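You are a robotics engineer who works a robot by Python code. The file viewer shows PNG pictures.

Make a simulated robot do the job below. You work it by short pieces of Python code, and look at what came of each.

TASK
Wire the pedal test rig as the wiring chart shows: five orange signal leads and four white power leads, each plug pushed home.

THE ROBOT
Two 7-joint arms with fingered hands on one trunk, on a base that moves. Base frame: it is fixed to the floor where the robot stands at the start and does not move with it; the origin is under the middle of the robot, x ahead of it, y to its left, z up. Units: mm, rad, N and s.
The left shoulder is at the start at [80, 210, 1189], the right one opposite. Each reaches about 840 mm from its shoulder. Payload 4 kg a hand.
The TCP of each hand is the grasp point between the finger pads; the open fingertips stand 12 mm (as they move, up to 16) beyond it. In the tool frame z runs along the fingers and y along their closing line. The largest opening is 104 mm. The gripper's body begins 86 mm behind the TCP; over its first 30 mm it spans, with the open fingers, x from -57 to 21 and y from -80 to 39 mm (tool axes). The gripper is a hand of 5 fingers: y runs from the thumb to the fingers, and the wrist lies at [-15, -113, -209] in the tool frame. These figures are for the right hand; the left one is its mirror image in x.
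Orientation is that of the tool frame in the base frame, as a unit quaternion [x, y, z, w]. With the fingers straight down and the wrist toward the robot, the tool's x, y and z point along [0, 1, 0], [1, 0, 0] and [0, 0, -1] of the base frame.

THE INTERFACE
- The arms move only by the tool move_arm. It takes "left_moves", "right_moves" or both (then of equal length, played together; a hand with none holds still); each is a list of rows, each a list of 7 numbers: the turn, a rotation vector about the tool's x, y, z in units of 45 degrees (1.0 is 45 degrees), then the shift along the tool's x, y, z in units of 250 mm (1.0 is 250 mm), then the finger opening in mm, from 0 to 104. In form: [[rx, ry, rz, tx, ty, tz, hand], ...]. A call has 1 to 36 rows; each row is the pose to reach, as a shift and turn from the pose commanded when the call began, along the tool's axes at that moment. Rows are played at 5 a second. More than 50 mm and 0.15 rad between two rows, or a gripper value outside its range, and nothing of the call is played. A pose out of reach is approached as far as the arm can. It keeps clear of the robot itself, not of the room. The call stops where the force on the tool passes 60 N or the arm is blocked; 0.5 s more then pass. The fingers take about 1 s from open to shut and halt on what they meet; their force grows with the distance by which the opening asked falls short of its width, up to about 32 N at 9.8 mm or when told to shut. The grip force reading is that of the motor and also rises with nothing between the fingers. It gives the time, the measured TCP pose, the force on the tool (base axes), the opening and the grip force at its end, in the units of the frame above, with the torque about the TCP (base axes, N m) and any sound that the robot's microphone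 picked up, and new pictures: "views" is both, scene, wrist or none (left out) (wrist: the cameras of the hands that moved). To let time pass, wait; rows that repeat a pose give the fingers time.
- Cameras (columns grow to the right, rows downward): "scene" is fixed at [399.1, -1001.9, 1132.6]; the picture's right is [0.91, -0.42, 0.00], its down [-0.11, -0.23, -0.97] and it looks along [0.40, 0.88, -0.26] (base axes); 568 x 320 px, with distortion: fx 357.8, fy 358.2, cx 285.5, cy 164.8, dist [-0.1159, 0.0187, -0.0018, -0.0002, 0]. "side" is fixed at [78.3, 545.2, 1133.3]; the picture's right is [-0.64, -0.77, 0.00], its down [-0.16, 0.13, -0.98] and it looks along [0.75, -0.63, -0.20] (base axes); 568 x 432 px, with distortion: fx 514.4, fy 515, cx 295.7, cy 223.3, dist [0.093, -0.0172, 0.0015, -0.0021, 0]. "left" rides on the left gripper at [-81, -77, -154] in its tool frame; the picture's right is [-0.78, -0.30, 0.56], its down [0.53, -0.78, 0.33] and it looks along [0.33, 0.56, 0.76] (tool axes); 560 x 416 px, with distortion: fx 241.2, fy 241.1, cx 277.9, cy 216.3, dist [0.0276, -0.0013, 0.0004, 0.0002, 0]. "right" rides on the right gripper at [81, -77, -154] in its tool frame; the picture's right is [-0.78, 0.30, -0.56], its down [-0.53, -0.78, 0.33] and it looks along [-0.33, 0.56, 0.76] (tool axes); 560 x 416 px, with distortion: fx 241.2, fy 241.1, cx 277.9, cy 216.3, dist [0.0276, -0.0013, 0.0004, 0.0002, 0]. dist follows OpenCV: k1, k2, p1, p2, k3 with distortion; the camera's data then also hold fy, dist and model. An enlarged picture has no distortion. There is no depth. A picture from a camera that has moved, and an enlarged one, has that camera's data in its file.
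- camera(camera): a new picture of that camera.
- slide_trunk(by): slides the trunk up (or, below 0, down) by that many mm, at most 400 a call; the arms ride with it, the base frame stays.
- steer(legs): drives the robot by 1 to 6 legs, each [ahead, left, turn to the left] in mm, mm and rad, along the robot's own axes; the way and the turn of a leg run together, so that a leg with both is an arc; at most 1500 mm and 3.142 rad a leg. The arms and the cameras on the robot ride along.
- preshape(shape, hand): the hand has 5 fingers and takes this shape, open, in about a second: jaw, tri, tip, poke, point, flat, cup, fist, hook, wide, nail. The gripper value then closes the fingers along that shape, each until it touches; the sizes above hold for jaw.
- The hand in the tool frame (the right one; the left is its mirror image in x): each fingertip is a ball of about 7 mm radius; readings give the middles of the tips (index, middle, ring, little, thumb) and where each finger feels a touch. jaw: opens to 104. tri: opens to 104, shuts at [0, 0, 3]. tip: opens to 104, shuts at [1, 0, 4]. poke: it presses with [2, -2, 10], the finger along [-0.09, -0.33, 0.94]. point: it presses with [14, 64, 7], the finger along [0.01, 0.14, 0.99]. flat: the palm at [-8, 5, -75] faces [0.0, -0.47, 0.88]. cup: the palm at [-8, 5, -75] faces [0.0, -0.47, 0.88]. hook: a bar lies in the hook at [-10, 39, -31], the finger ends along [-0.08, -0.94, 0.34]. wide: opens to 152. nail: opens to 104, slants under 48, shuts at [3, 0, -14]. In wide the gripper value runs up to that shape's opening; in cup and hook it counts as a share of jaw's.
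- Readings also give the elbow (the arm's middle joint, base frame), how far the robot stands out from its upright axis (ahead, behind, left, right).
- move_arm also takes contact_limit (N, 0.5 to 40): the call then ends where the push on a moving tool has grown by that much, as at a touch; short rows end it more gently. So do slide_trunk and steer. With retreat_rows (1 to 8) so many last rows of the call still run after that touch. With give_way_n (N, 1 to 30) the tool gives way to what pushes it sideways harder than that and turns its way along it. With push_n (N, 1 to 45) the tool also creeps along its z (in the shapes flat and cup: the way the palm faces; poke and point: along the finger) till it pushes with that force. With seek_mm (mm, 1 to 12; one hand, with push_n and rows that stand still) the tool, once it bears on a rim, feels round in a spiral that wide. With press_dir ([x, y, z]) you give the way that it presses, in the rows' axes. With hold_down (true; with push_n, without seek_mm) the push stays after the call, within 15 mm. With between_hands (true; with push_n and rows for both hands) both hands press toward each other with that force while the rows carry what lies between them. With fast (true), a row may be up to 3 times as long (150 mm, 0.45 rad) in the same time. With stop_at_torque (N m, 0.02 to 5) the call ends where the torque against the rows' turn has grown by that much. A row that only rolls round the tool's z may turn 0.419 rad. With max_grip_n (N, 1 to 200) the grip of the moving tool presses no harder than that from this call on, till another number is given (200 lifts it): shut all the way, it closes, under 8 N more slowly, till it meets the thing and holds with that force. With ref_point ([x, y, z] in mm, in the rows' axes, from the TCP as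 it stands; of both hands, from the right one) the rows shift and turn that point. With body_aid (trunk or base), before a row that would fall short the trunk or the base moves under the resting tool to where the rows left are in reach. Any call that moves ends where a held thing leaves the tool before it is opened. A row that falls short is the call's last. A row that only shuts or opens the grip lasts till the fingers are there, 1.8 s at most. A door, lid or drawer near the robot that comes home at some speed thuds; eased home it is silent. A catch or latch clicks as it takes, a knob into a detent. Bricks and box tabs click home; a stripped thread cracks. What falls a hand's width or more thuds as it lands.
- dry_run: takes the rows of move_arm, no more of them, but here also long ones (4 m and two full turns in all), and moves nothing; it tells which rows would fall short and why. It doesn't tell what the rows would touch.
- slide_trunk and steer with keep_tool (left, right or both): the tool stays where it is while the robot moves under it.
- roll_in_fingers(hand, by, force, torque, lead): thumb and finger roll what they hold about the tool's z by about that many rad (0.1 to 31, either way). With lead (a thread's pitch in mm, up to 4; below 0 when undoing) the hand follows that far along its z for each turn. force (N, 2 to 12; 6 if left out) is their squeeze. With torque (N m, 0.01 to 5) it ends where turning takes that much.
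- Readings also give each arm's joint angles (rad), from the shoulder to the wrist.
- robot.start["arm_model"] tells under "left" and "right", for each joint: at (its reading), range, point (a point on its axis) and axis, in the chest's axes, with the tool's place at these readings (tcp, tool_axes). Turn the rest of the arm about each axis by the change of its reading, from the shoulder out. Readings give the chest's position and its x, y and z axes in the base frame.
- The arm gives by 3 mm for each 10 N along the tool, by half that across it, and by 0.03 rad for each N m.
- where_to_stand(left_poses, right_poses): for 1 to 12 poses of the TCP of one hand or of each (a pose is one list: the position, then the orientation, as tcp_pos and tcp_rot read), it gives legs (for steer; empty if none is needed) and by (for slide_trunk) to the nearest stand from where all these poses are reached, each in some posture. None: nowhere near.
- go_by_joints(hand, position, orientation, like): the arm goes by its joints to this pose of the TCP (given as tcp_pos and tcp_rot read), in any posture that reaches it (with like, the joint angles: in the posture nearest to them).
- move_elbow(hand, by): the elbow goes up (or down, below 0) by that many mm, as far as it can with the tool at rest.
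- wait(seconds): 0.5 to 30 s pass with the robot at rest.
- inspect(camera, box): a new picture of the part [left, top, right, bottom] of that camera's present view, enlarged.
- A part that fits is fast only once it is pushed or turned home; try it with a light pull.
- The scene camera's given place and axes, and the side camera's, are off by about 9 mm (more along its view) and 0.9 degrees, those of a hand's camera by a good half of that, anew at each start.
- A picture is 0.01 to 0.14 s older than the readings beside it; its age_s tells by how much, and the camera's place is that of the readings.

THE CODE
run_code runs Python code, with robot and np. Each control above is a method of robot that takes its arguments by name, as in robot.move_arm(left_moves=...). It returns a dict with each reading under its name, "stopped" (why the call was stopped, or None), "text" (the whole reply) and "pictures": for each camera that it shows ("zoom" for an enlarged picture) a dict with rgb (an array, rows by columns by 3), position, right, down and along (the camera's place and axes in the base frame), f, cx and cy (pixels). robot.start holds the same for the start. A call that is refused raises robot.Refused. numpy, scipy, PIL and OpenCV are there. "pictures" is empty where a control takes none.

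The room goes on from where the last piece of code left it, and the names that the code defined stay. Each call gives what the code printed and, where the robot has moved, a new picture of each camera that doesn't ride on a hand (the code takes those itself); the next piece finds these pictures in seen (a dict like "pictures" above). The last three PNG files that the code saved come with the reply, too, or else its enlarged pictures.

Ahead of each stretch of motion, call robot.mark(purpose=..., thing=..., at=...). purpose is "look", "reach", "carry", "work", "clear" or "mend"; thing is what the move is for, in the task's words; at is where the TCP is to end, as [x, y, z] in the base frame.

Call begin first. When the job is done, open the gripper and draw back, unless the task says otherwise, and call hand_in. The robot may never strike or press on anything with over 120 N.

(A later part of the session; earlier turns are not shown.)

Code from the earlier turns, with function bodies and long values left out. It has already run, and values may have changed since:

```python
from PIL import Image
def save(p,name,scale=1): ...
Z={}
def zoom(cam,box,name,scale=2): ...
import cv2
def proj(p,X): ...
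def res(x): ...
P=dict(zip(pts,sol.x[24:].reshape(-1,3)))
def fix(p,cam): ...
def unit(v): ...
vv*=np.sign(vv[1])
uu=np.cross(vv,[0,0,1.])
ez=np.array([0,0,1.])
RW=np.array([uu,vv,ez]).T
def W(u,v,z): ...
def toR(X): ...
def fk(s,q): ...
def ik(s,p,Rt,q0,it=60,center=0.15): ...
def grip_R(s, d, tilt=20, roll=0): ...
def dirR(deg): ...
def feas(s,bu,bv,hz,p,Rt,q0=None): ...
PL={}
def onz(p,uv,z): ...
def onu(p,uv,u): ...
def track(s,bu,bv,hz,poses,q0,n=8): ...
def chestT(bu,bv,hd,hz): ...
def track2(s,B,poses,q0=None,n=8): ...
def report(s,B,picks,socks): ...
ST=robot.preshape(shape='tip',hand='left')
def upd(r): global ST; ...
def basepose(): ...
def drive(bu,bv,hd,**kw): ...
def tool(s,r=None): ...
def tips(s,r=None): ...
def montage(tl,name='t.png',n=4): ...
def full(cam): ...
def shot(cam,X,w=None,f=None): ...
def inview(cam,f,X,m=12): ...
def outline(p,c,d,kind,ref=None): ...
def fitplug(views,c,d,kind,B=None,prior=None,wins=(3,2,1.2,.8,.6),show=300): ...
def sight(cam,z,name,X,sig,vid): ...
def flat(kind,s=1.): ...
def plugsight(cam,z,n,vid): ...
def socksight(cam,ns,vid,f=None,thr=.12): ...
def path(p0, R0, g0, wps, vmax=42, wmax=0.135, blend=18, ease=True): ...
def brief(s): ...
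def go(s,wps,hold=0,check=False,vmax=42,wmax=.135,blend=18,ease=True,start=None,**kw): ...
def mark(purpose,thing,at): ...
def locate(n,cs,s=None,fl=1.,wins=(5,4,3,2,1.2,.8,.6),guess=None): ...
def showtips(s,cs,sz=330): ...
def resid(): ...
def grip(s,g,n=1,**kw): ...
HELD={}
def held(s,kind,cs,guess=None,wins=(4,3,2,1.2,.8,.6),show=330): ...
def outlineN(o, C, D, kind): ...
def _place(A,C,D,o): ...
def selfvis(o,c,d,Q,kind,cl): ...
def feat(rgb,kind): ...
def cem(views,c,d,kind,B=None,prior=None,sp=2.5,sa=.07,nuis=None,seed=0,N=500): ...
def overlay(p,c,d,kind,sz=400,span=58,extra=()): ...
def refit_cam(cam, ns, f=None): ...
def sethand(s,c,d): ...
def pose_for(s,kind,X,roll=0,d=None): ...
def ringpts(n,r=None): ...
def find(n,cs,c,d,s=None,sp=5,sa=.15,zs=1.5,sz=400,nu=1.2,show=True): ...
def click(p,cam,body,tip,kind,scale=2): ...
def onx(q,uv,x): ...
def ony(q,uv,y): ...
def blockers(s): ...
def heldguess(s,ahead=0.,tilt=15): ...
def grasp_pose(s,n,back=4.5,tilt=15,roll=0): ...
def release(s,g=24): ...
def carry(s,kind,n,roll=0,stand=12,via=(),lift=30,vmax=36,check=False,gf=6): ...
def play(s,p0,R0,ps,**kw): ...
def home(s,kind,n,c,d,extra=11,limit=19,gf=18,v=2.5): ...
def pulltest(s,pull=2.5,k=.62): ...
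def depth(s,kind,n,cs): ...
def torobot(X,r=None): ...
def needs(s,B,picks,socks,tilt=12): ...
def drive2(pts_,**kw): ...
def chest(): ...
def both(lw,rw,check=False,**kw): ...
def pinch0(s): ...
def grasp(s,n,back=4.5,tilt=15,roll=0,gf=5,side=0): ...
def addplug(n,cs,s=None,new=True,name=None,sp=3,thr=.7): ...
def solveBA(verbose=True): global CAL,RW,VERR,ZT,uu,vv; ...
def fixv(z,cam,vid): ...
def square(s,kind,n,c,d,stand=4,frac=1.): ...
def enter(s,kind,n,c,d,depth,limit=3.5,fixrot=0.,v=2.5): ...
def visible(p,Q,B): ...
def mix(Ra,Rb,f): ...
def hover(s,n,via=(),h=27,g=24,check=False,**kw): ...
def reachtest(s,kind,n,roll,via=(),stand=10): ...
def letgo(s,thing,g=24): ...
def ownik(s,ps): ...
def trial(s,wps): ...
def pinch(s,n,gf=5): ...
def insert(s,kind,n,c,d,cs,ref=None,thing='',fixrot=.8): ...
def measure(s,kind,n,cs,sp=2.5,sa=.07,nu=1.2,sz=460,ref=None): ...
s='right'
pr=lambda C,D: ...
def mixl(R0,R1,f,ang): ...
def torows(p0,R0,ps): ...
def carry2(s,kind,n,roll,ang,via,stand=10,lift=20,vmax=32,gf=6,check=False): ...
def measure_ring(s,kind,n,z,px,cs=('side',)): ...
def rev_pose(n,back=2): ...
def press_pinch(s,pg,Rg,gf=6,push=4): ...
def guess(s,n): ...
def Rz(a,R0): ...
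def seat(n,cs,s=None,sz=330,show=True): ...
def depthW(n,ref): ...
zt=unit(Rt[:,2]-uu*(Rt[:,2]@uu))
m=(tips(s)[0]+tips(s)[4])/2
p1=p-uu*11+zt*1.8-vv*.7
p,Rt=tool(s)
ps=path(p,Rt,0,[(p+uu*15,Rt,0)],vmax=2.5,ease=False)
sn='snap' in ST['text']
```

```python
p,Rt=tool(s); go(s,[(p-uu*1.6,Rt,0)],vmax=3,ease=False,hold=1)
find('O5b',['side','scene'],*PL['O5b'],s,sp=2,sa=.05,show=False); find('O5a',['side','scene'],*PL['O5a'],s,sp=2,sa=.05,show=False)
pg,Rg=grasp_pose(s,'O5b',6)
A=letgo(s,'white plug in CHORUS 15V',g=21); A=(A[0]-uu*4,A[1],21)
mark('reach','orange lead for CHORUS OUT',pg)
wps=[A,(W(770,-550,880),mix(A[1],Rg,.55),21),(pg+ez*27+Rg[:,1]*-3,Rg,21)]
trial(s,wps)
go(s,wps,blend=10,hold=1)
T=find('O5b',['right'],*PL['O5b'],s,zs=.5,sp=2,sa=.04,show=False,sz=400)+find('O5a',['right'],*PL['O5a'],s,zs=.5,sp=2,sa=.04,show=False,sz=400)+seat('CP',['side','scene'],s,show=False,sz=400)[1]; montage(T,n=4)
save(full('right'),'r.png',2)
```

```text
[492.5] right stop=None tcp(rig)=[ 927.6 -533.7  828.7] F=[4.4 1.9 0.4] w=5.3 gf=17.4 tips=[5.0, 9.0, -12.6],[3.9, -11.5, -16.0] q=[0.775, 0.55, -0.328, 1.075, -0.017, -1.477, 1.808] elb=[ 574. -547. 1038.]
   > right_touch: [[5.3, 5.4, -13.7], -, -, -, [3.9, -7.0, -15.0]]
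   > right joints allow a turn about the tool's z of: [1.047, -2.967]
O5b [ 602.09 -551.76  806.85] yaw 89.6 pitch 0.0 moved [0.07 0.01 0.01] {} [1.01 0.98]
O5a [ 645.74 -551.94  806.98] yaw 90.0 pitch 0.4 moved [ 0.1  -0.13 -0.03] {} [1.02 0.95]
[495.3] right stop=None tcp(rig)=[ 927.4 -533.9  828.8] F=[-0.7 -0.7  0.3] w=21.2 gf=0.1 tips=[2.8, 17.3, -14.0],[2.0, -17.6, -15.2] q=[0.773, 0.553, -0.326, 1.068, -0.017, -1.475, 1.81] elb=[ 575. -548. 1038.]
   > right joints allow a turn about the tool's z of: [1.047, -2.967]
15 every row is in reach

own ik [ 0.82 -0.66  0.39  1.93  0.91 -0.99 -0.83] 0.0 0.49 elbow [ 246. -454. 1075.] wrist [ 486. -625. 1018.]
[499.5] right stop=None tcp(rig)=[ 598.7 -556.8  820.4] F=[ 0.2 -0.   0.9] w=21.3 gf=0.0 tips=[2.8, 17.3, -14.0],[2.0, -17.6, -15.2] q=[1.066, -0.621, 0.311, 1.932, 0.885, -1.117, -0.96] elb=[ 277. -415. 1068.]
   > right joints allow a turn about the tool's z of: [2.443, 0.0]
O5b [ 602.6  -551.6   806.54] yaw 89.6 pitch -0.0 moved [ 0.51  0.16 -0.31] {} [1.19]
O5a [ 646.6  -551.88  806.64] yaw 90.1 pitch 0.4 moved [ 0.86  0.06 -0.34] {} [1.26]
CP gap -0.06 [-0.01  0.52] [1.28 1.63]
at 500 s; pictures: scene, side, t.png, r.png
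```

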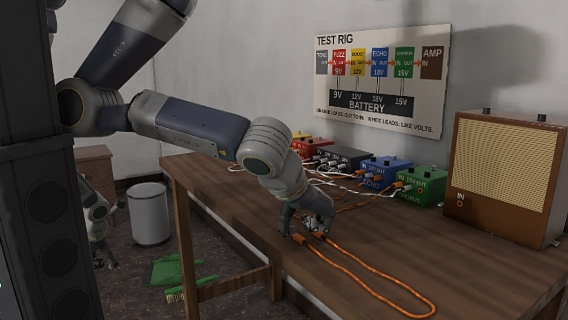

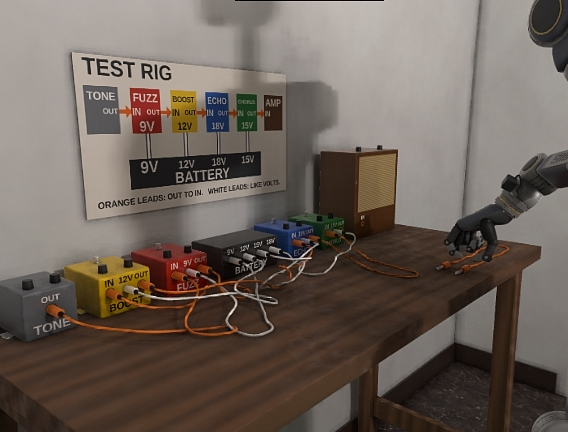

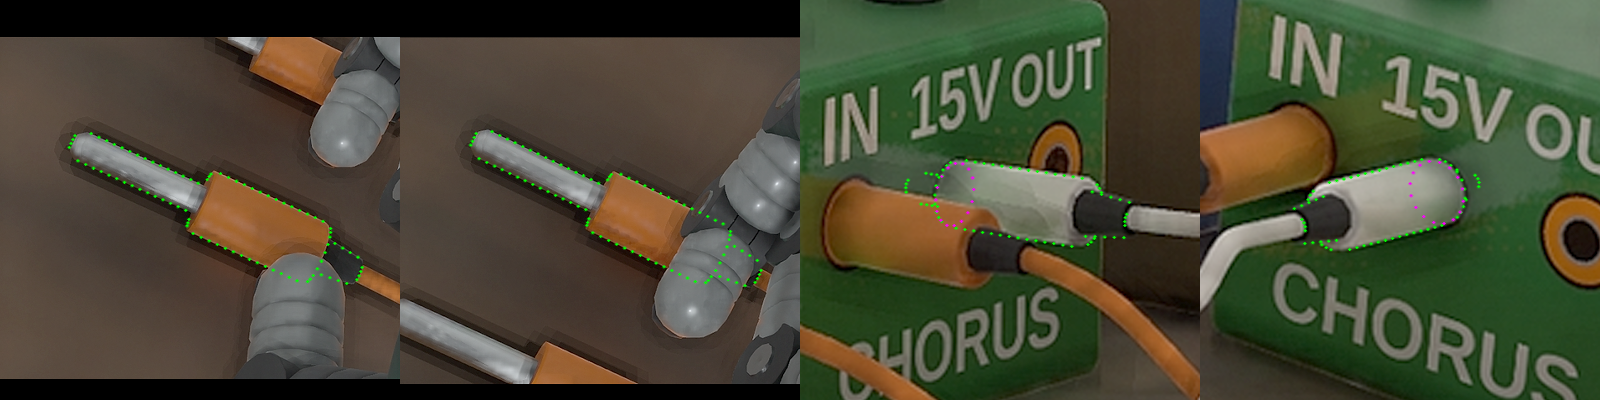

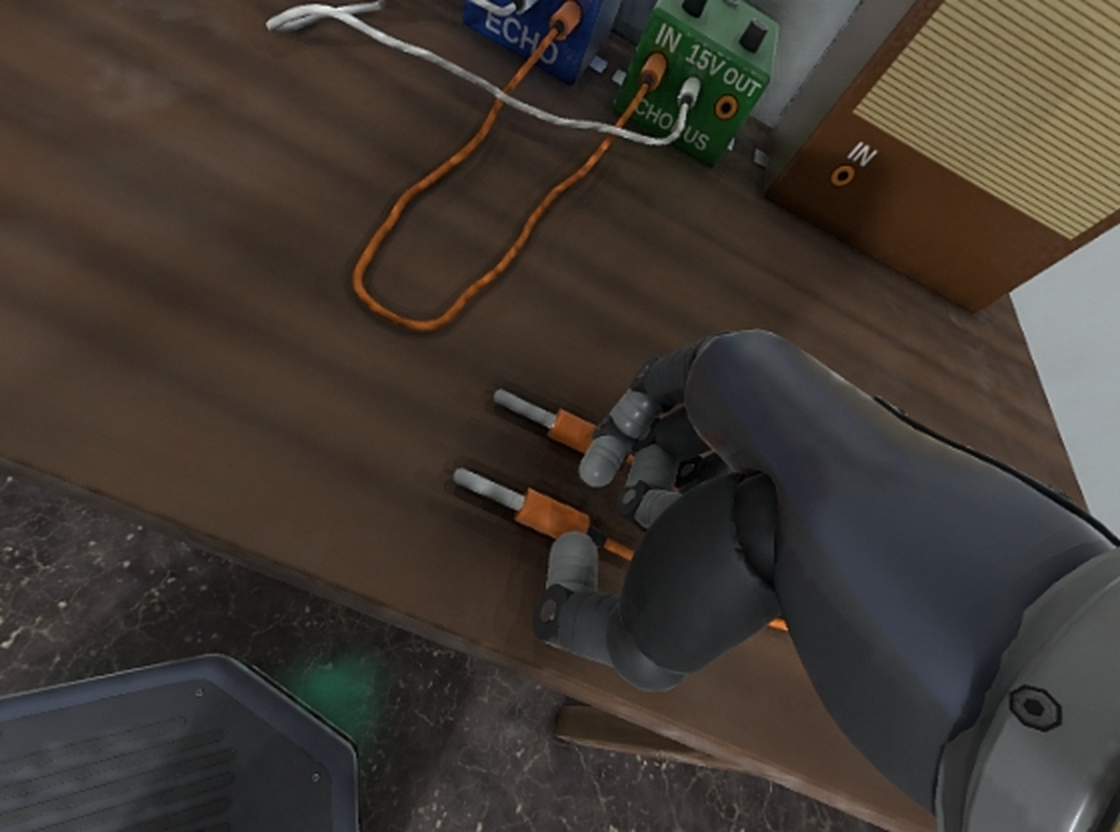

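```python
pg,Rg=grasp_pose(s,'O5b',6); y=Rg[:,1]
wps=[(pg+ez*13-y*3.5,Rg,21),(pg+ez*6-y*5,Rg,21),(pg+ez*2-y*7.5,Rg,21),(pg-ez*4-y*7.5,Rg,21)]
r=go(s,wps,vmax=5,ease=False,blend=1,check=True)
if 'every row is in reach' in r['text']:
    go(s,wps,vmax=5,ease=False,blend=1,contact_limit=3.5)
    e=(tool(s)[0]-pg)@RW; print('touch at',e)
    if -4.5<e[2]<2.2:
        T=find('O5b',['right'],*PL['O5b'],s,zs=.5,sp=3,sa=.1,show=False,sz=400)
        ok=pinch(s,'O5b',6); print(ok)
        via=[(W(690,-565,850),.3),(W(800,-572,855),.72)]
        if ok: carry2(s,'O','CO',-27,-90,via,check=True)
save(shot('right',PL['O5b'][0]+vv*10,w=200),'a.png',1.3)
```

```text
7 rows; every row is in reach
right fingertips at the last pose, as now bent (base frame): [[694.0, -453.0, 803.0], [676.0, -476.0, 832.0], [675.0, -494.0, 837.0], [675.0, -507.0, 838.0], [659.0, -460.0, 804.0]]
[501.6] right stop=stopped in row 7 (right hand): the force on the tool changed by as much as was asked; the commanded pose now lies on the row's line, as far along as the tool got tcp(rig)=[ 594.8 -557.2  793.7] F=[ 0.3 -1.4  2.2] w=21.5 gf=0.0 tips=[2.8, 17.3, -14.0],[2.3, -19.1, -14.4] q=[1.058, -0.613, 0.304, 1.841, 0.904, -1.049, -1.016] elb=[ 277. -417. 1069.]
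   > right_touch: [-, -, -, -, [-2.2, -21.5, -8.1]]
   > right joints allow a turn about the tool's z of: [2.618, 0.0]
   > stopped in row 7 (right hand): the force on the tool changed by as much as was asked; the commanded pose now lies on the row's line, as far along as the tool got
touch at [-8.78 -0.15  0.43]
O5b [ 599.18 -550.6   806.32] yaw 89.7 pitch -0.0 moved [-3.43  1.   -0.22] {} [1.14]
[503.2] right stop=None tcp(rig)=[ 595.1 -557.1  793.5] F=[0.5 0.7 3.1] w=9.0 gf=5.6 tips=[4.5, 11.0, -14.4],[2.8, -14.4, -14.9] q=[1.058, -0.611, 0.304, 1.838, 0.906, -1.049, -1.019] elb=[ 277. -417. 1069.]
   > right_touch: [[1.4, 9.0, -11.5], -, -, -, [2.9, -7.9, -13.9]]
   > right joints allow a turn about the tool's z of: [2.618, 0.0]
guess (array([  8.95,  -2.46, -10.63]), array([ 0.97, -0.02,  0.26]))
True
15 every row is in reach

own ik [ 0.75  0.57 -0.19  1.   -0.09 -1.37  1.71] 0.0 0.64 elbow [ 575. -543. 1039.] wrist [ 875. -552. 1058.]
at 503 s; pictures: scene, side, a.png
```

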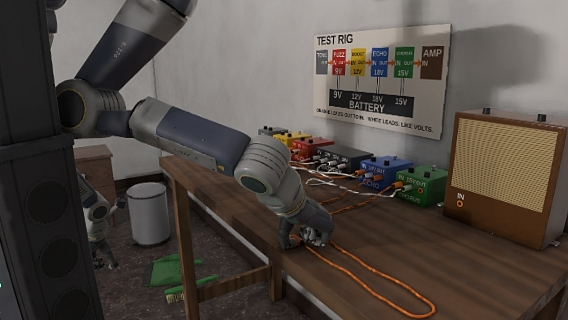

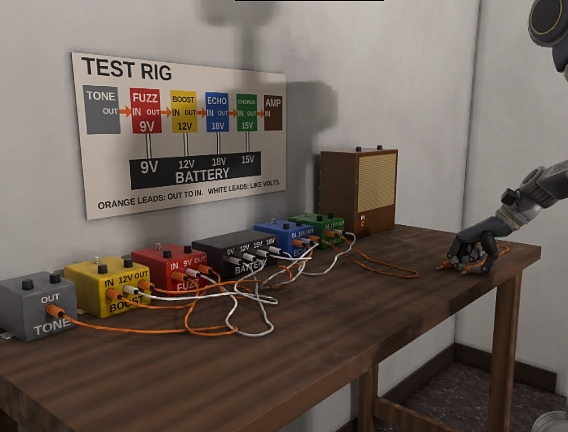

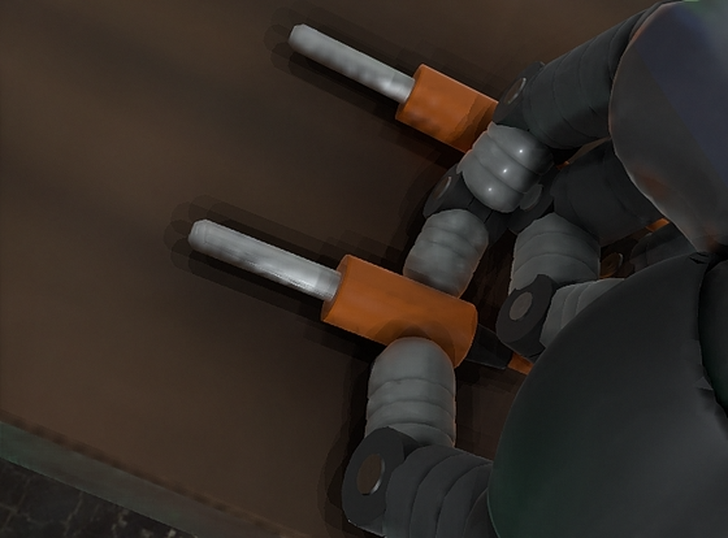

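```python
mark('carry','orange lead to CHORUS OUT',P['CO']-uu*55)
carry2(s,'O','CO',-27,-90,via,lift=28,vmax=28)
c,d=measure(s,'O','CO',['right','side'],sa=.12,ref='CP')
save(full('right'),'r.png',2)
```

```text
[507.9] right stop=None tcp(rig)=[ 887.9 -562.7  826.8] F=[-0.3  0.6 -0.4] w=9.4 gf=3.0 tips=[3.1, 11.6, -14.0],[2.8, -14.4, -14.9] q=[1.086, 0.41, -0.614, 1.29, 0.031, -1.443, 1.792] elb=[ 525. -573. 1019.]
   > right_touch: [[3.1, 6.6, -13.0], -, -, -, [3.0, -8.1, -14.3]]
   > right joints allow a turn about the tool's z of: [1.745, -3.491]
ref CP [-0.72 -1.49 -0.32] [1.53]
in hand [  8.49  -0.03 -11.12] tilt -16.1 skew -3.4
tip-socket (u,v,z) [-11.36   1.71  -3.45] yaw 2.6 pitch -0.0 {0: array([-0.18,  0.19])} [0.95 0.79]
at 508 s; pictures: scene, side, t.png, r.png
```

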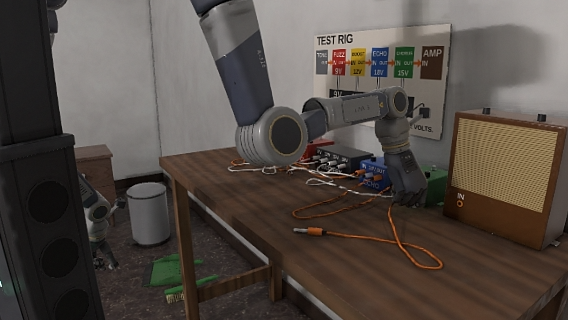

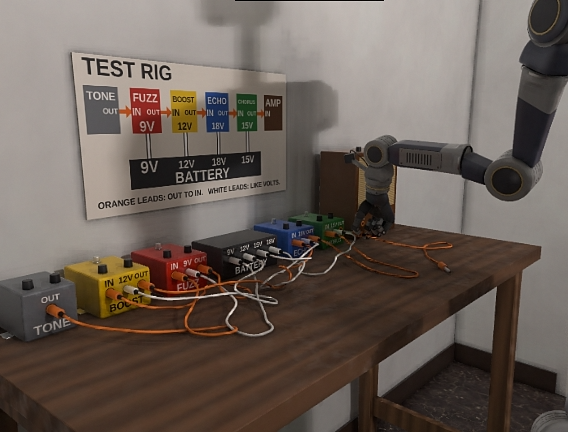

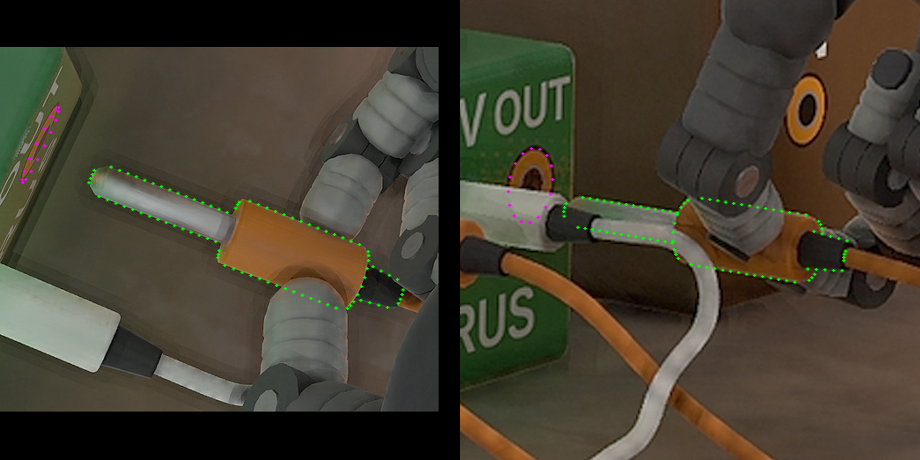

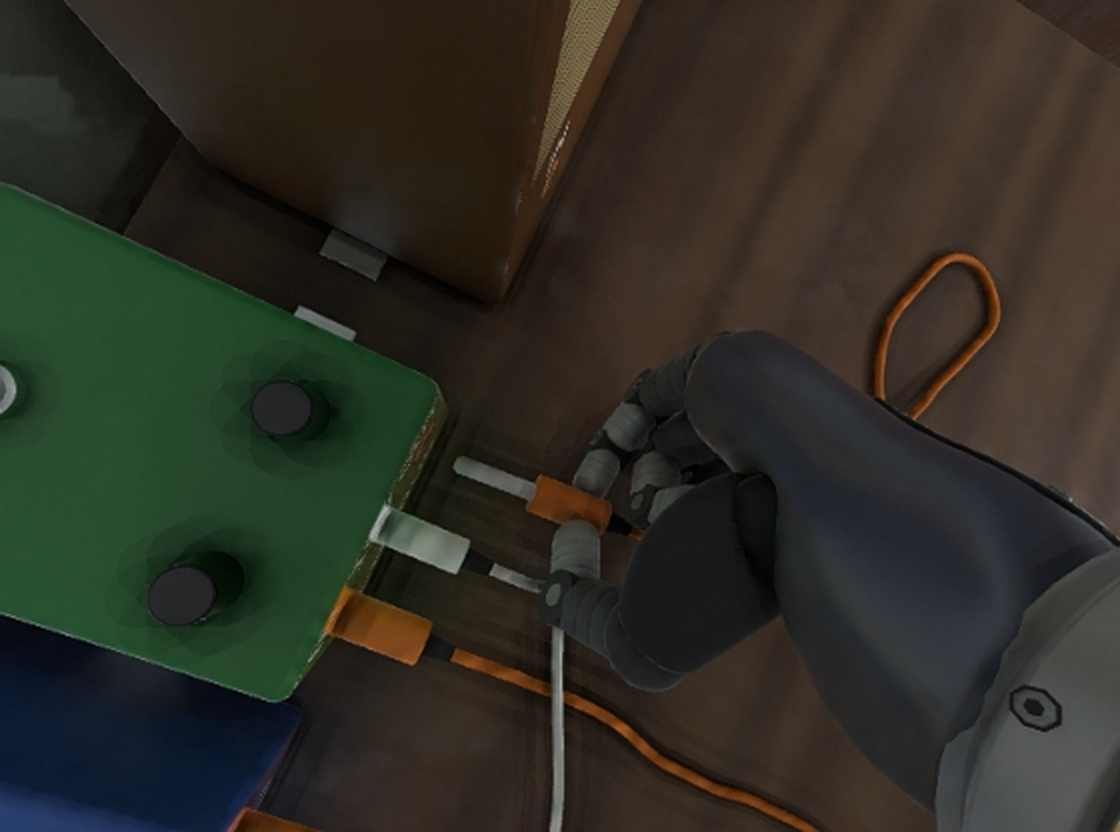

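```python
mark('work','orange plug into CHORUS OUT',P['CO']-uu*18)
enter(s,'O','CO',c,d,16,v=4,fixrot=.8)
c,d=measure(s,'O','CO',['right','side'],ref='CP',sa=.06)
```

```text
[510.6] right stop=None tcp(rig)=[ 915.8 -564.3  831.2] F=[-3.1 -0.  -0.4] w=9.6 gf=5.8 tips=[3.1, 11.6, -14.0],[3.0, -13.4, -15.6] q=[1.016, 0.506, -0.59, 1.176, 0.061, -1.438, 1.861] elb=[ 554. -579. 1033.]
   > right_touch: [[3.3, 6.1, -12.6], -, -, -, [2.0, -6.6, -13.7]]
   > right joints allow a turn about the tool's z of: [1.396, -3.142]
advanced [27.81 -1.55  4.4 ]
ref CP [-0.96 -0.98 -0.18] [1.81]
in hand [  3.21  -0.99 -10.75] tilt -15.9 skew -3.5
tip-socket (u,v,z) [11.37 -0.01 -0.1 ] yaw 0.1 pitch -0.1 {0: array([ 0.53, -0.05])} [0.96 0.68]
at 511 s; pictures: scene, side, t.png
```

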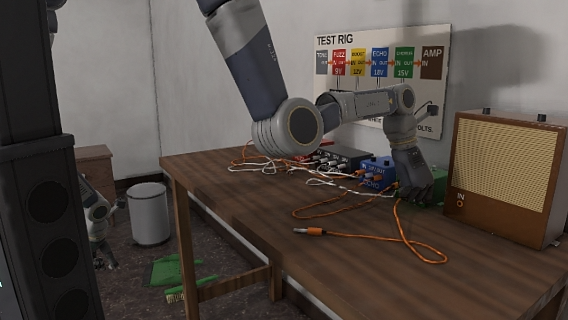

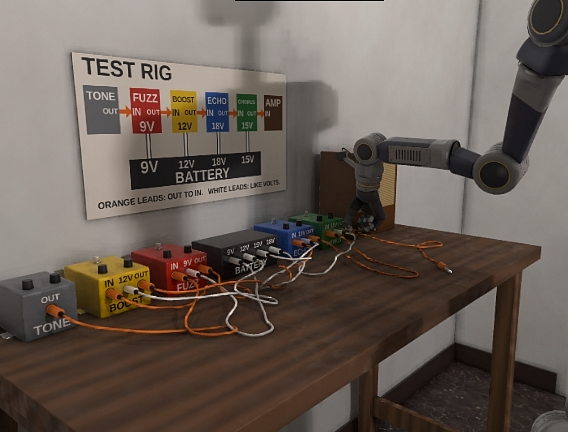

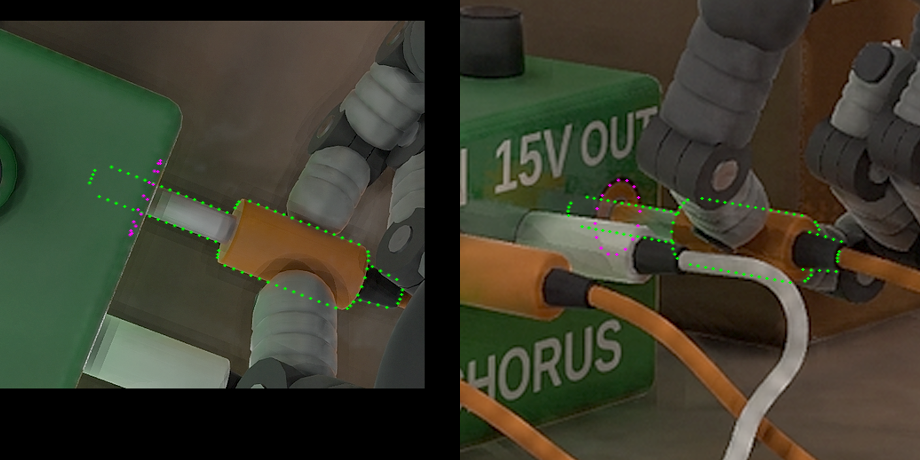

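```python
sn=home(s,'O','CO',c,d,extra=12,gf=18,v=3.2); print(sn)
print([toR(t-P['CO']).round(1) for t in tips(s)])
if sn:
    pulltest(s,pull=3,k=.74)
g_,t=seat('CO',['right','side'],s,sz=460)
```

```text
lateral [0.   0.1  0.06] remaining 18.6
[513.1] right stop=None tcp(rig)=[ 939.1 -564.3  830.6] F=[-16.3  -0.1   0.5] w=7.6 gf=18.4 tips=[2.8, 9.8, -14.2],[-0.2, -12.2, -16.0] q=[0.955, 0.597, -0.567, 1.038, 0.094, -1.403, 1.874] elb=[ 580. -581. 1046.]
   > right_touch: [[1.9, 6.5, -12.3], -, -, -, [1.5, -6.7, -14.3]]
   > right joints allow a turn about the tool's z of: [1.047, -2.793]
   > heard: snap
advanced [23.39 -0.02 -0.6 ]
True
[array([-11.2, -11.1,  -2.7]), array([-34. , -17.8,  38.8]), array([-51.3, -15.7,  41.6]), array([-63.8, -13.9,  44.2]), array([-13.1,   8.1,   8.3])]
[514.2] right stop=None tcp(rig)=[ 935.4 -563.6  831.1] F=[ 4.1 -0.2 -0.6] w=7.0 gf=17.9 tips=[3.8, 9.8, -13.3],[2.4, -12.8, -16.6] q=[0.974, 0.564, -0.569, 1.093, 0.08, -1.407, 1.864] elb=[ 568. -581. 1040.]
   > right_touch: [[2.6, 6.2, -13.1], -, -, -, [4.6, -7.8, -12.9]]
   > right joints allow a turn about the tool's z of: [1.222, -2.967]
CO gap -0.38 [ 0.01 -0.04] [0.88 0.66]
at 514 s; pictures: scene, side, t.png
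```

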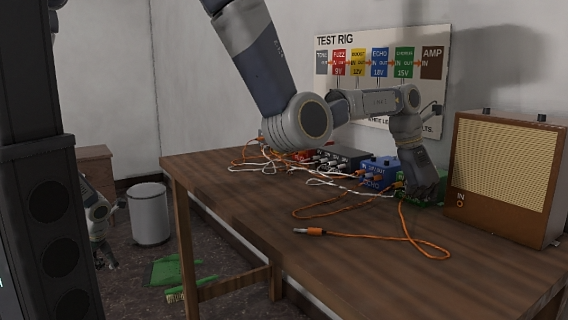

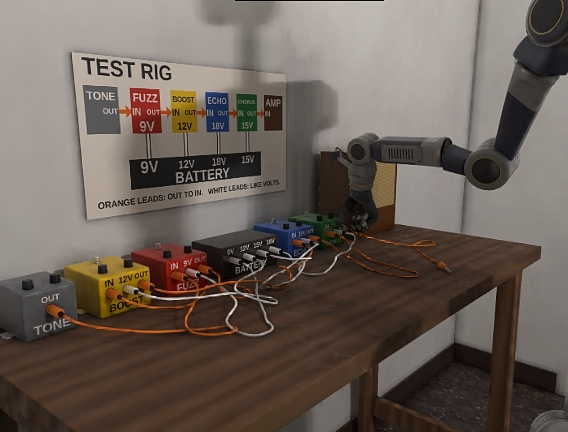

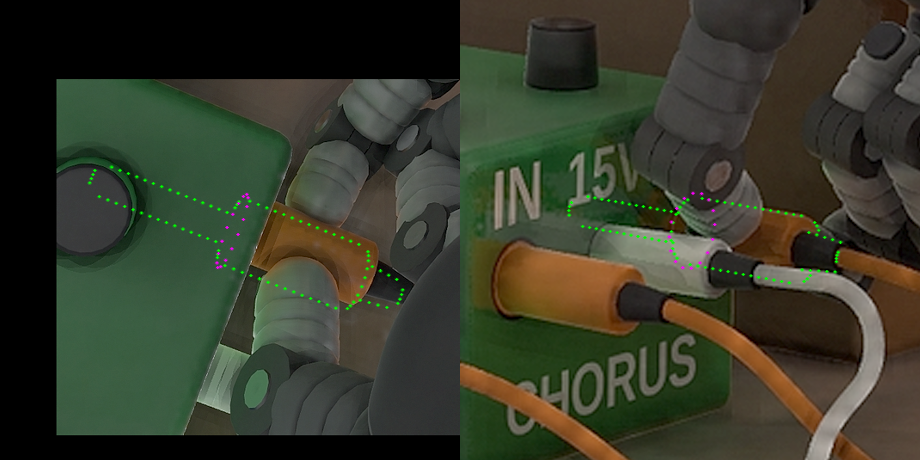

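```python
z=zoom('scene',[280,205,400,270],'tg',2)
print(z['rgb'].shape)
```

```text
(319, 568, 3)
at 514 s; pictures: tg.png
```

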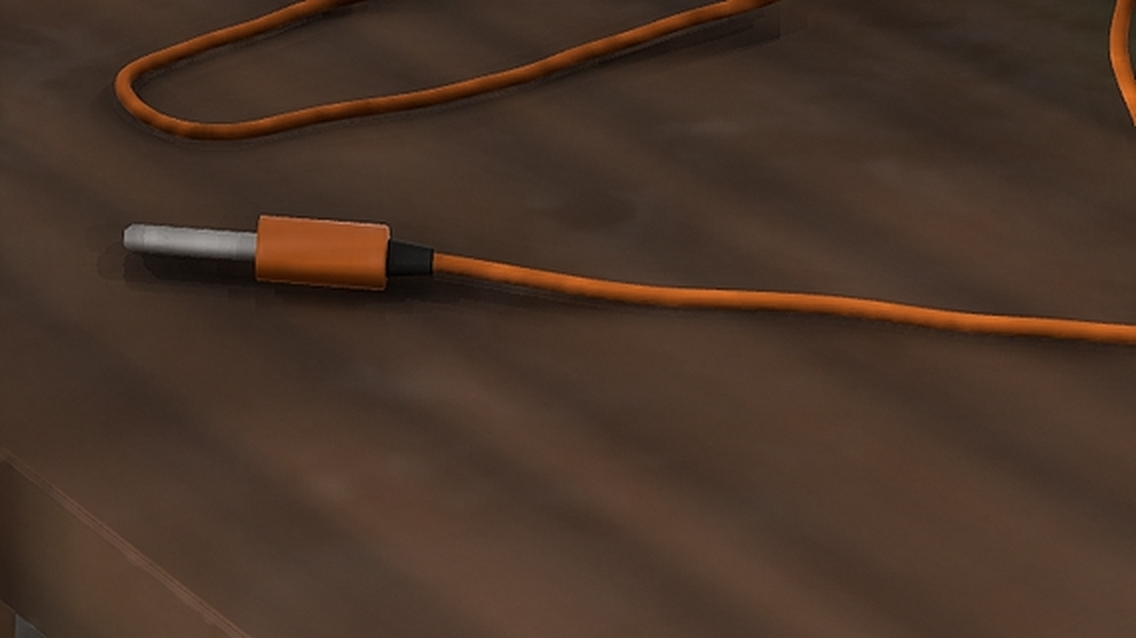

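```python
c0,d0=click(Z['tg'],'scene',(322,252),(125,237),'O'); find('O5a',['side','scene'],c0,d0,s,sp=2.5,sa=.06,show=False)
pg,Rg=grasp_pose(s,'O5a',7)
p,Rt=tool(s); A=(p-Rt[:,2]*32-uu*8,Rt,21)
wps=[A,(W(790,-565,880),mix(A[1],Rg,.5),21),(pg+ez*27,Rg,21)]
p,Rt=tool(s); ps=path(p,Rt,0,wps+[(pg-ez*3,Rg,21)],45,.14,10); r=robot.dry_run(right_moves=torows(p,Rt,ps)); print(r['text'][:400])
if 'every row is in reach' in r['text']:
    A=letgo(s,'orange plug in CHORUS OUT',g=21); wps[0]=(A[0]-uu*4,A[1],21)
    mark('reach','orange lead, free plug (for AMP IN)',pg)
    go(s,wps,blend=10,hold=1)
    T=find('O5a',['right'],*PL['O5a'],s,zs=.5,sp=2,sa=.04,show=False,sz=400)+seat('CO',['side','scene'],s,show=False,sz=400)[1]; montage(T,n=3)
```

```text
O5a [ 646.5  -540.57  807.02] yaw 136.1 pitch 0.4 moved [-0.27 -0.65  0.17] {} [1.01 0.92]
every row is in reach
right fingertips at the last pose, as now bent (base frame): [[733.0, -426.0, 806.0], [746.0, -449.0, 846.0], [759.0, -460.0, 847.0], [769.0, -469.0, 850.0], [721.0, -445.0, 807.0]]
[516.4] right stop=None tcp(rig)=[ 935.3 -563.7  831.2] F=[ 0.6 -0.2  0.2] w=21.9 gf=0.0 tips=[2.2, 18.0, -14.0],[3.2, -19.4, -15.3] q=[0.97, 0.569, -0.567, 1.084, 0.082, -1.407, 1.864] elb=[ 570. -582. 1038.]
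   > right joints allow a turn about the tool's z of: [1.222, -2.967]
[521.6] right stop=None tcp(rig)=[ 649.3 -544.4  821.4] F=[ 0.4 -0.3  1.1] w=21.8 gf=0.1 tips=[2.2, 18.0, -14.0],[3.2, -19.4, -15.3] q=[1.545, -0.138, -0.222, 1.682, 0.628, -1.754, -1.422] elb=[ 405. -462. 1008.]
   > right joints allow a turn about the tool's z of: [2.618, -2.793]
O5a [ 647.22 -539.55  806.77] yaw 136.2 pitch -0.1 moved [ 0.72  1.02 -0.25] {} [1.23]
CO gap 0.05 [ 0.06 -0.05] [0.8  1.11]
at 522 s; pictures: scene, side, t.png
```

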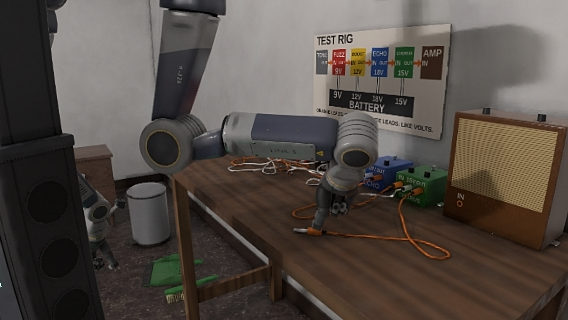

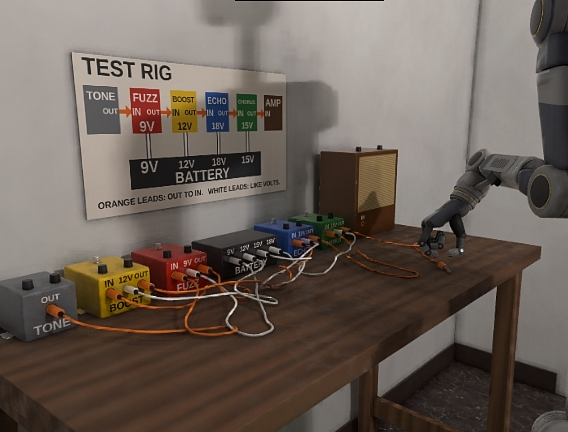

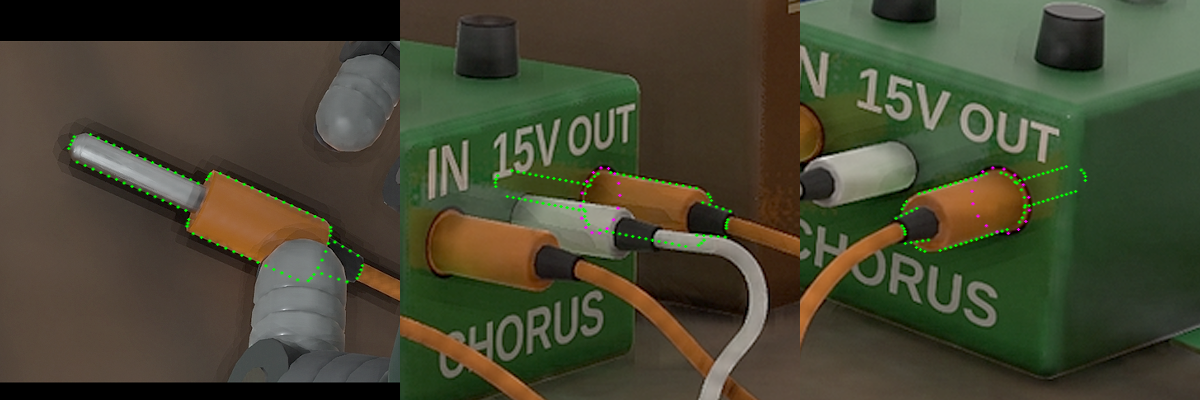

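```python
ok=grasp(s,'O5a',back=6.5,gf=6,side=0); print(ok)
via=[(W(715,-545,850),.3),(W(795,-600,868),.68)]
if ok:
    carry2(s,'O','AI',8,-136,via,check=True)
    pp,Rp=pose_for(s,'O',P['AI']+uu*34,8)
    for nm,q in (('camera',[81,-77,-154]),('mcp',[24,45,-72]),('wrist',[-15,-113,-209]),('mid bracket',[50,-50,-150]),('body corner',[24,39,-116])): print(nm,toR(pp+Rp@np.array(q,float)).round(0))
save(shot('right',PL['O5a'][0]+vv*10,w=200),'a.png',1.3)
```

```text
[523.6] right stop=stopped in row 7 (right hand): the force on the tool changed by as much as was asked; the commanded pose now lies on the row's line, as far along as the tool got tcp(rig)=[ 652.2 -543.   793.3] F=[-1.9  0.   0.7] w=22.5 gf=0.0 tips=[2.2, 18.0, -14.0],[3.2, -19.4, -15.3] q=[1.525, -0.127, -0.218, 1.583, 0.623, -1.679, -1.468] elb=[ 404. -468. 1007.]
   > right_touch: [-, -, -, -, [-2.9, -21.2, -7.1]]
   > right joints allow a turn about the tool's z of: [2.618, -0.873]
   > stopped in row 7 (right hand): the force on the tool changed by as much as was asked; the commanded pose now lies on the row's line, as far along as the tool got
touch at [-0.01 -0.11  0.03]
[525.6] right stop=None tcp(rig)=[ 652.1 -543.3  793.1] F=[ 1.1 -0.3  3.7] w=9.1 gf=6.2 tips=[3.1, 11.3, -14.1],[2.1, -13.3, -15.9] q=[1.525, -0.124, -0.218, 1.576, 0.627, -1.681, -1.466] elb=[ 405. -470. 1006.]
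   > right_touch: [[2.6, 8.5, -12.3], -, -, -, [3.7, -7.4, -15.1]]
   > right joints allow a turn about the tool's z of: [2.618, -2.618]
guess (array([  8.7 ,  -2.46, -10.67]), array([ 0.96, -0.02,  0.26]))
True
21 every row is in reach

own ik [ 0.69  0.56 -0.17  0.86 -0.75 -1.26  1.87] 0.0 0.75 elbow [ 575. -534. 1037.] wrist [ 875. -536. 1009.]
camera [ 973. -579.  987.]
mcp [ 936. -712.  911.]
wrist [ 866. -536. 1009.]
mid bracket [ 943. -606.  979.]
body corner [ 925. -699.  952.]
at 526 s; pictures: scene, side, a.png
```

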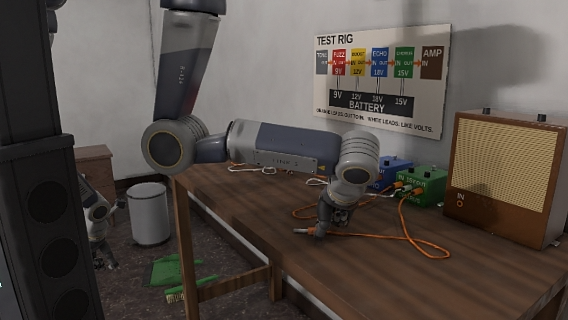

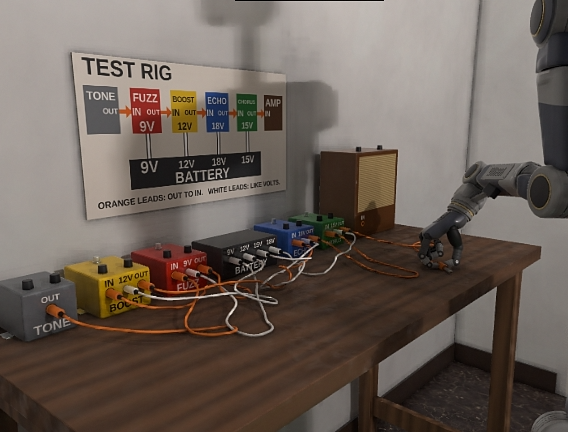

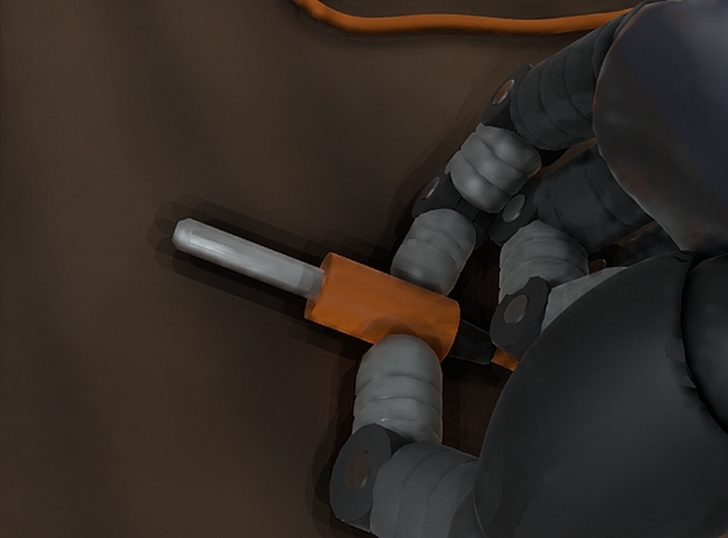

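```python
mark('carry','orange lead to AMP IN',P['AI']-uu*55)
carry2(s,'O','AI',8,-136,via,lift=28,vmax=28)
c,d=measure(s,'O','AI',['right','side','scene'],sa=.12,ref='CO')
save(full('right'),'r.png',2)
```

```text
[530.6] right stop=None tcp(rig)=[ 889.8 -677.6  826.8] F=[-0.1 -0.2  0.1] w=9.2 gf=6.7 tips=[3.1, 11.3, -14.1],[3.0, -12.4, -15.6] q=[1.147, 0.431, -0.822, 1.152, -0.515, -1.407, 1.934] elb=[ 526. -586. 1024.]
   > right_touch: [[3.3, 6.5, -14.2], -, -, -, [3.3, -7.8, -13.2]]
   > right joints allow a turn about the tool's z of: [1.571, -1.047]
in hand [  8.25  -1.58 -11.27] tilt -15.2 skew -3.2
tip-socket (u,v,z) [-9.8   0.72 -2.53] yaw 2.1 pitch -0.4 {0: array([3.1 , 1.22])} [0.76 0.81 0.96]
at 531 s; pictures: scene, side, t.png, r.png
```

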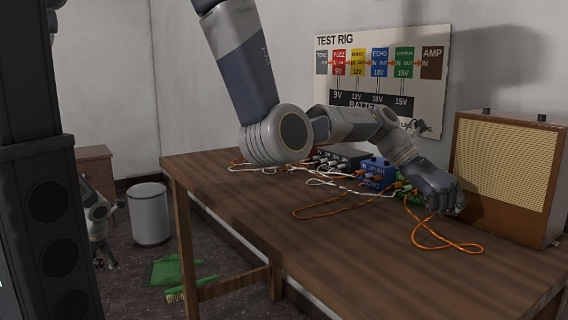

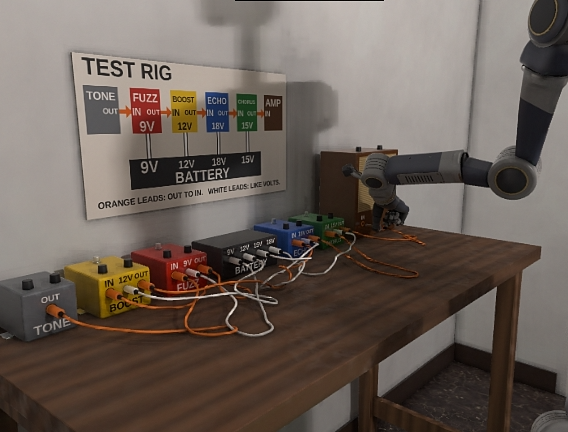

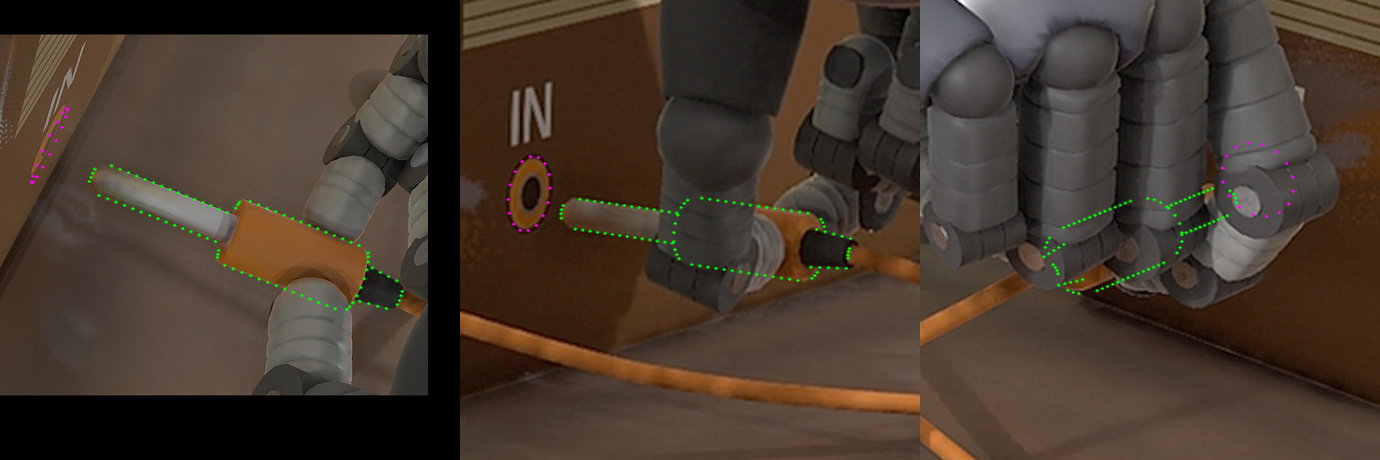

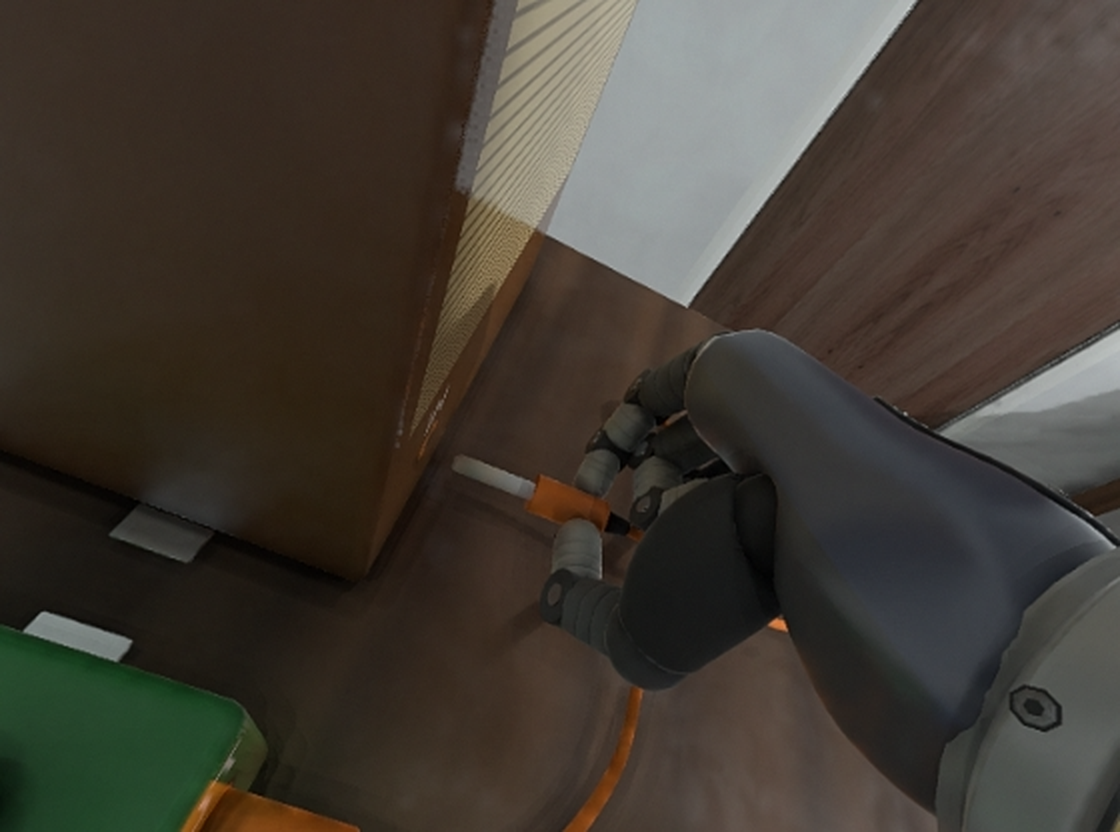

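```python
z=fix(shot('right',P['AI']-uu*5,w=60),'right')
im=(255*(z['rgb']/255.)**.7).astype(np.uint8); Image.fromarray(cv2.resize(im,None,fx=2,fy=2,interpolation=cv2.INTER_CUBIC)).save('a.png')
print(proj(z,P['AI']), np.ptp(proj(z,ringpts('AI')),axis=0))
```

```text
[212.43 181.72] [ 95.83 192.87]
at 531 s; pictures: a.png
```

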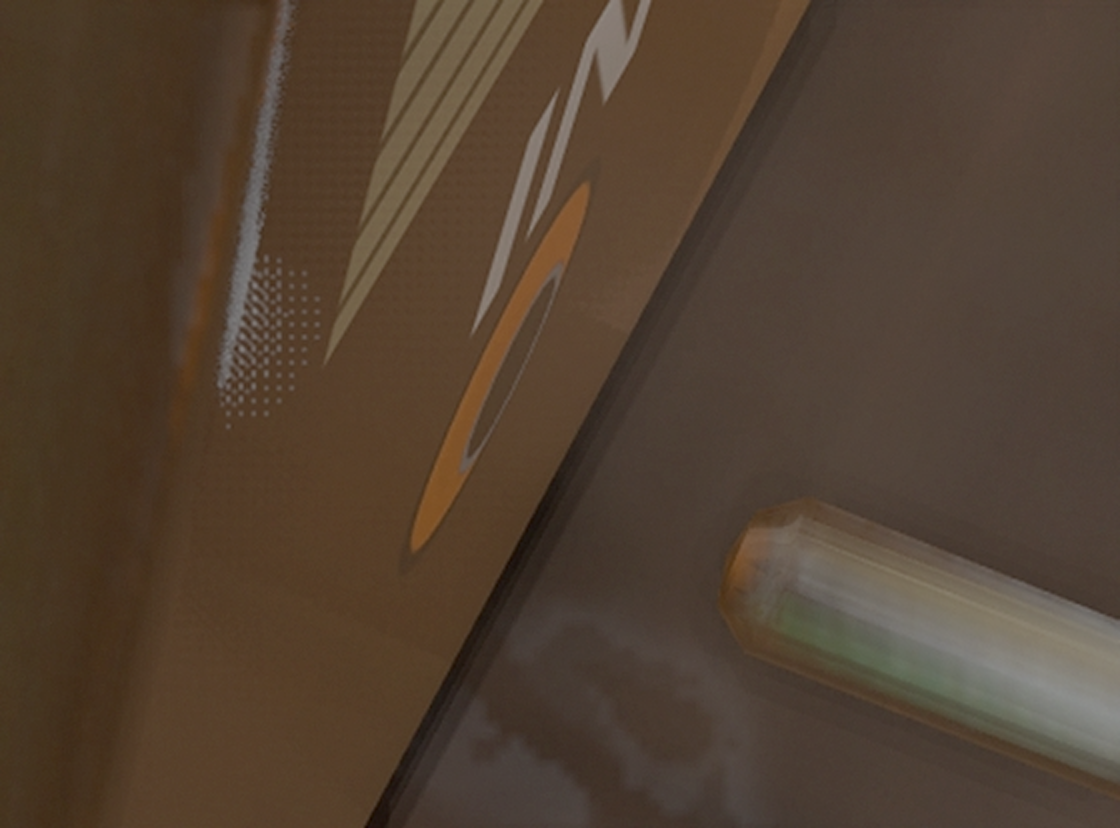

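```python
c1,d1=c,d
c,d=measure_ring(s,'O','AI',z,((501+.5)/2-.5,(365+.5)/2-.5))
Image.open('t.png').save('t0.png')
if np.linalg.norm(c-c1)<2:
    mark('work','orange plug into AMP IN',P['AI']-uu*18)
    enter(s,'O','AI',c,d,14,v=4,fixrot=.8)
    c,d=measure(s,'O','AI',['right','side'],sa=.05,nu=2.5)
```

```text
camera shift [ 2.5   1.04 -0.43]
in hand [  7.62  -2.86 -11.84] tilt -15.0 skew -3.2
tip-socket (u,v,z) [-10.54   2.09  -2.13] yaw 2.2 pitch -0.2 {} [0.74 0.83]
[533.2] right stop=stopped in row 9 (right hand): the force on the tool changed by as much as was asked; the commanded pose now lies on the row's line, as far along as the tool got tcp(rig)=[ 911.  -678.6  830.8] F=[-2.2 -0.9 -1. ] w=9.2 gf=6.6 tips=[3.1, 11.3, -14.1],[2.7, -13.5, -16.1] q=[1.073, 0.531, -0.826, 1.035, -0.45, -1.426, 2.004] elb=[ 555. -595. 1037.]
   > right_touch: [[2.6, 5.6, -14.3], -, -, -, [2.1, -8.4, -13.4]]
   > right joints allow a turn about the tool's z of: [1.571, -1.396]
   > stopped in row 9 (right hand): the force on the tool changed by as much as was asked; the commanded pose now lies on the row's line, as far along as the tool got
advanced [21.21 -0.99  4.  ]
in hand [  7.04  -3.38 -10.95] tilt -16.3 skew -3.7
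tip-socket (u,v,z) [10.49  0.18 -0.09] yaw 0.6 pitch -1.3 {0: array([ 0.72, -1.46])} [0.9 0.8]
at 533 s; pictures: scene, side, t0.png, t.png
```

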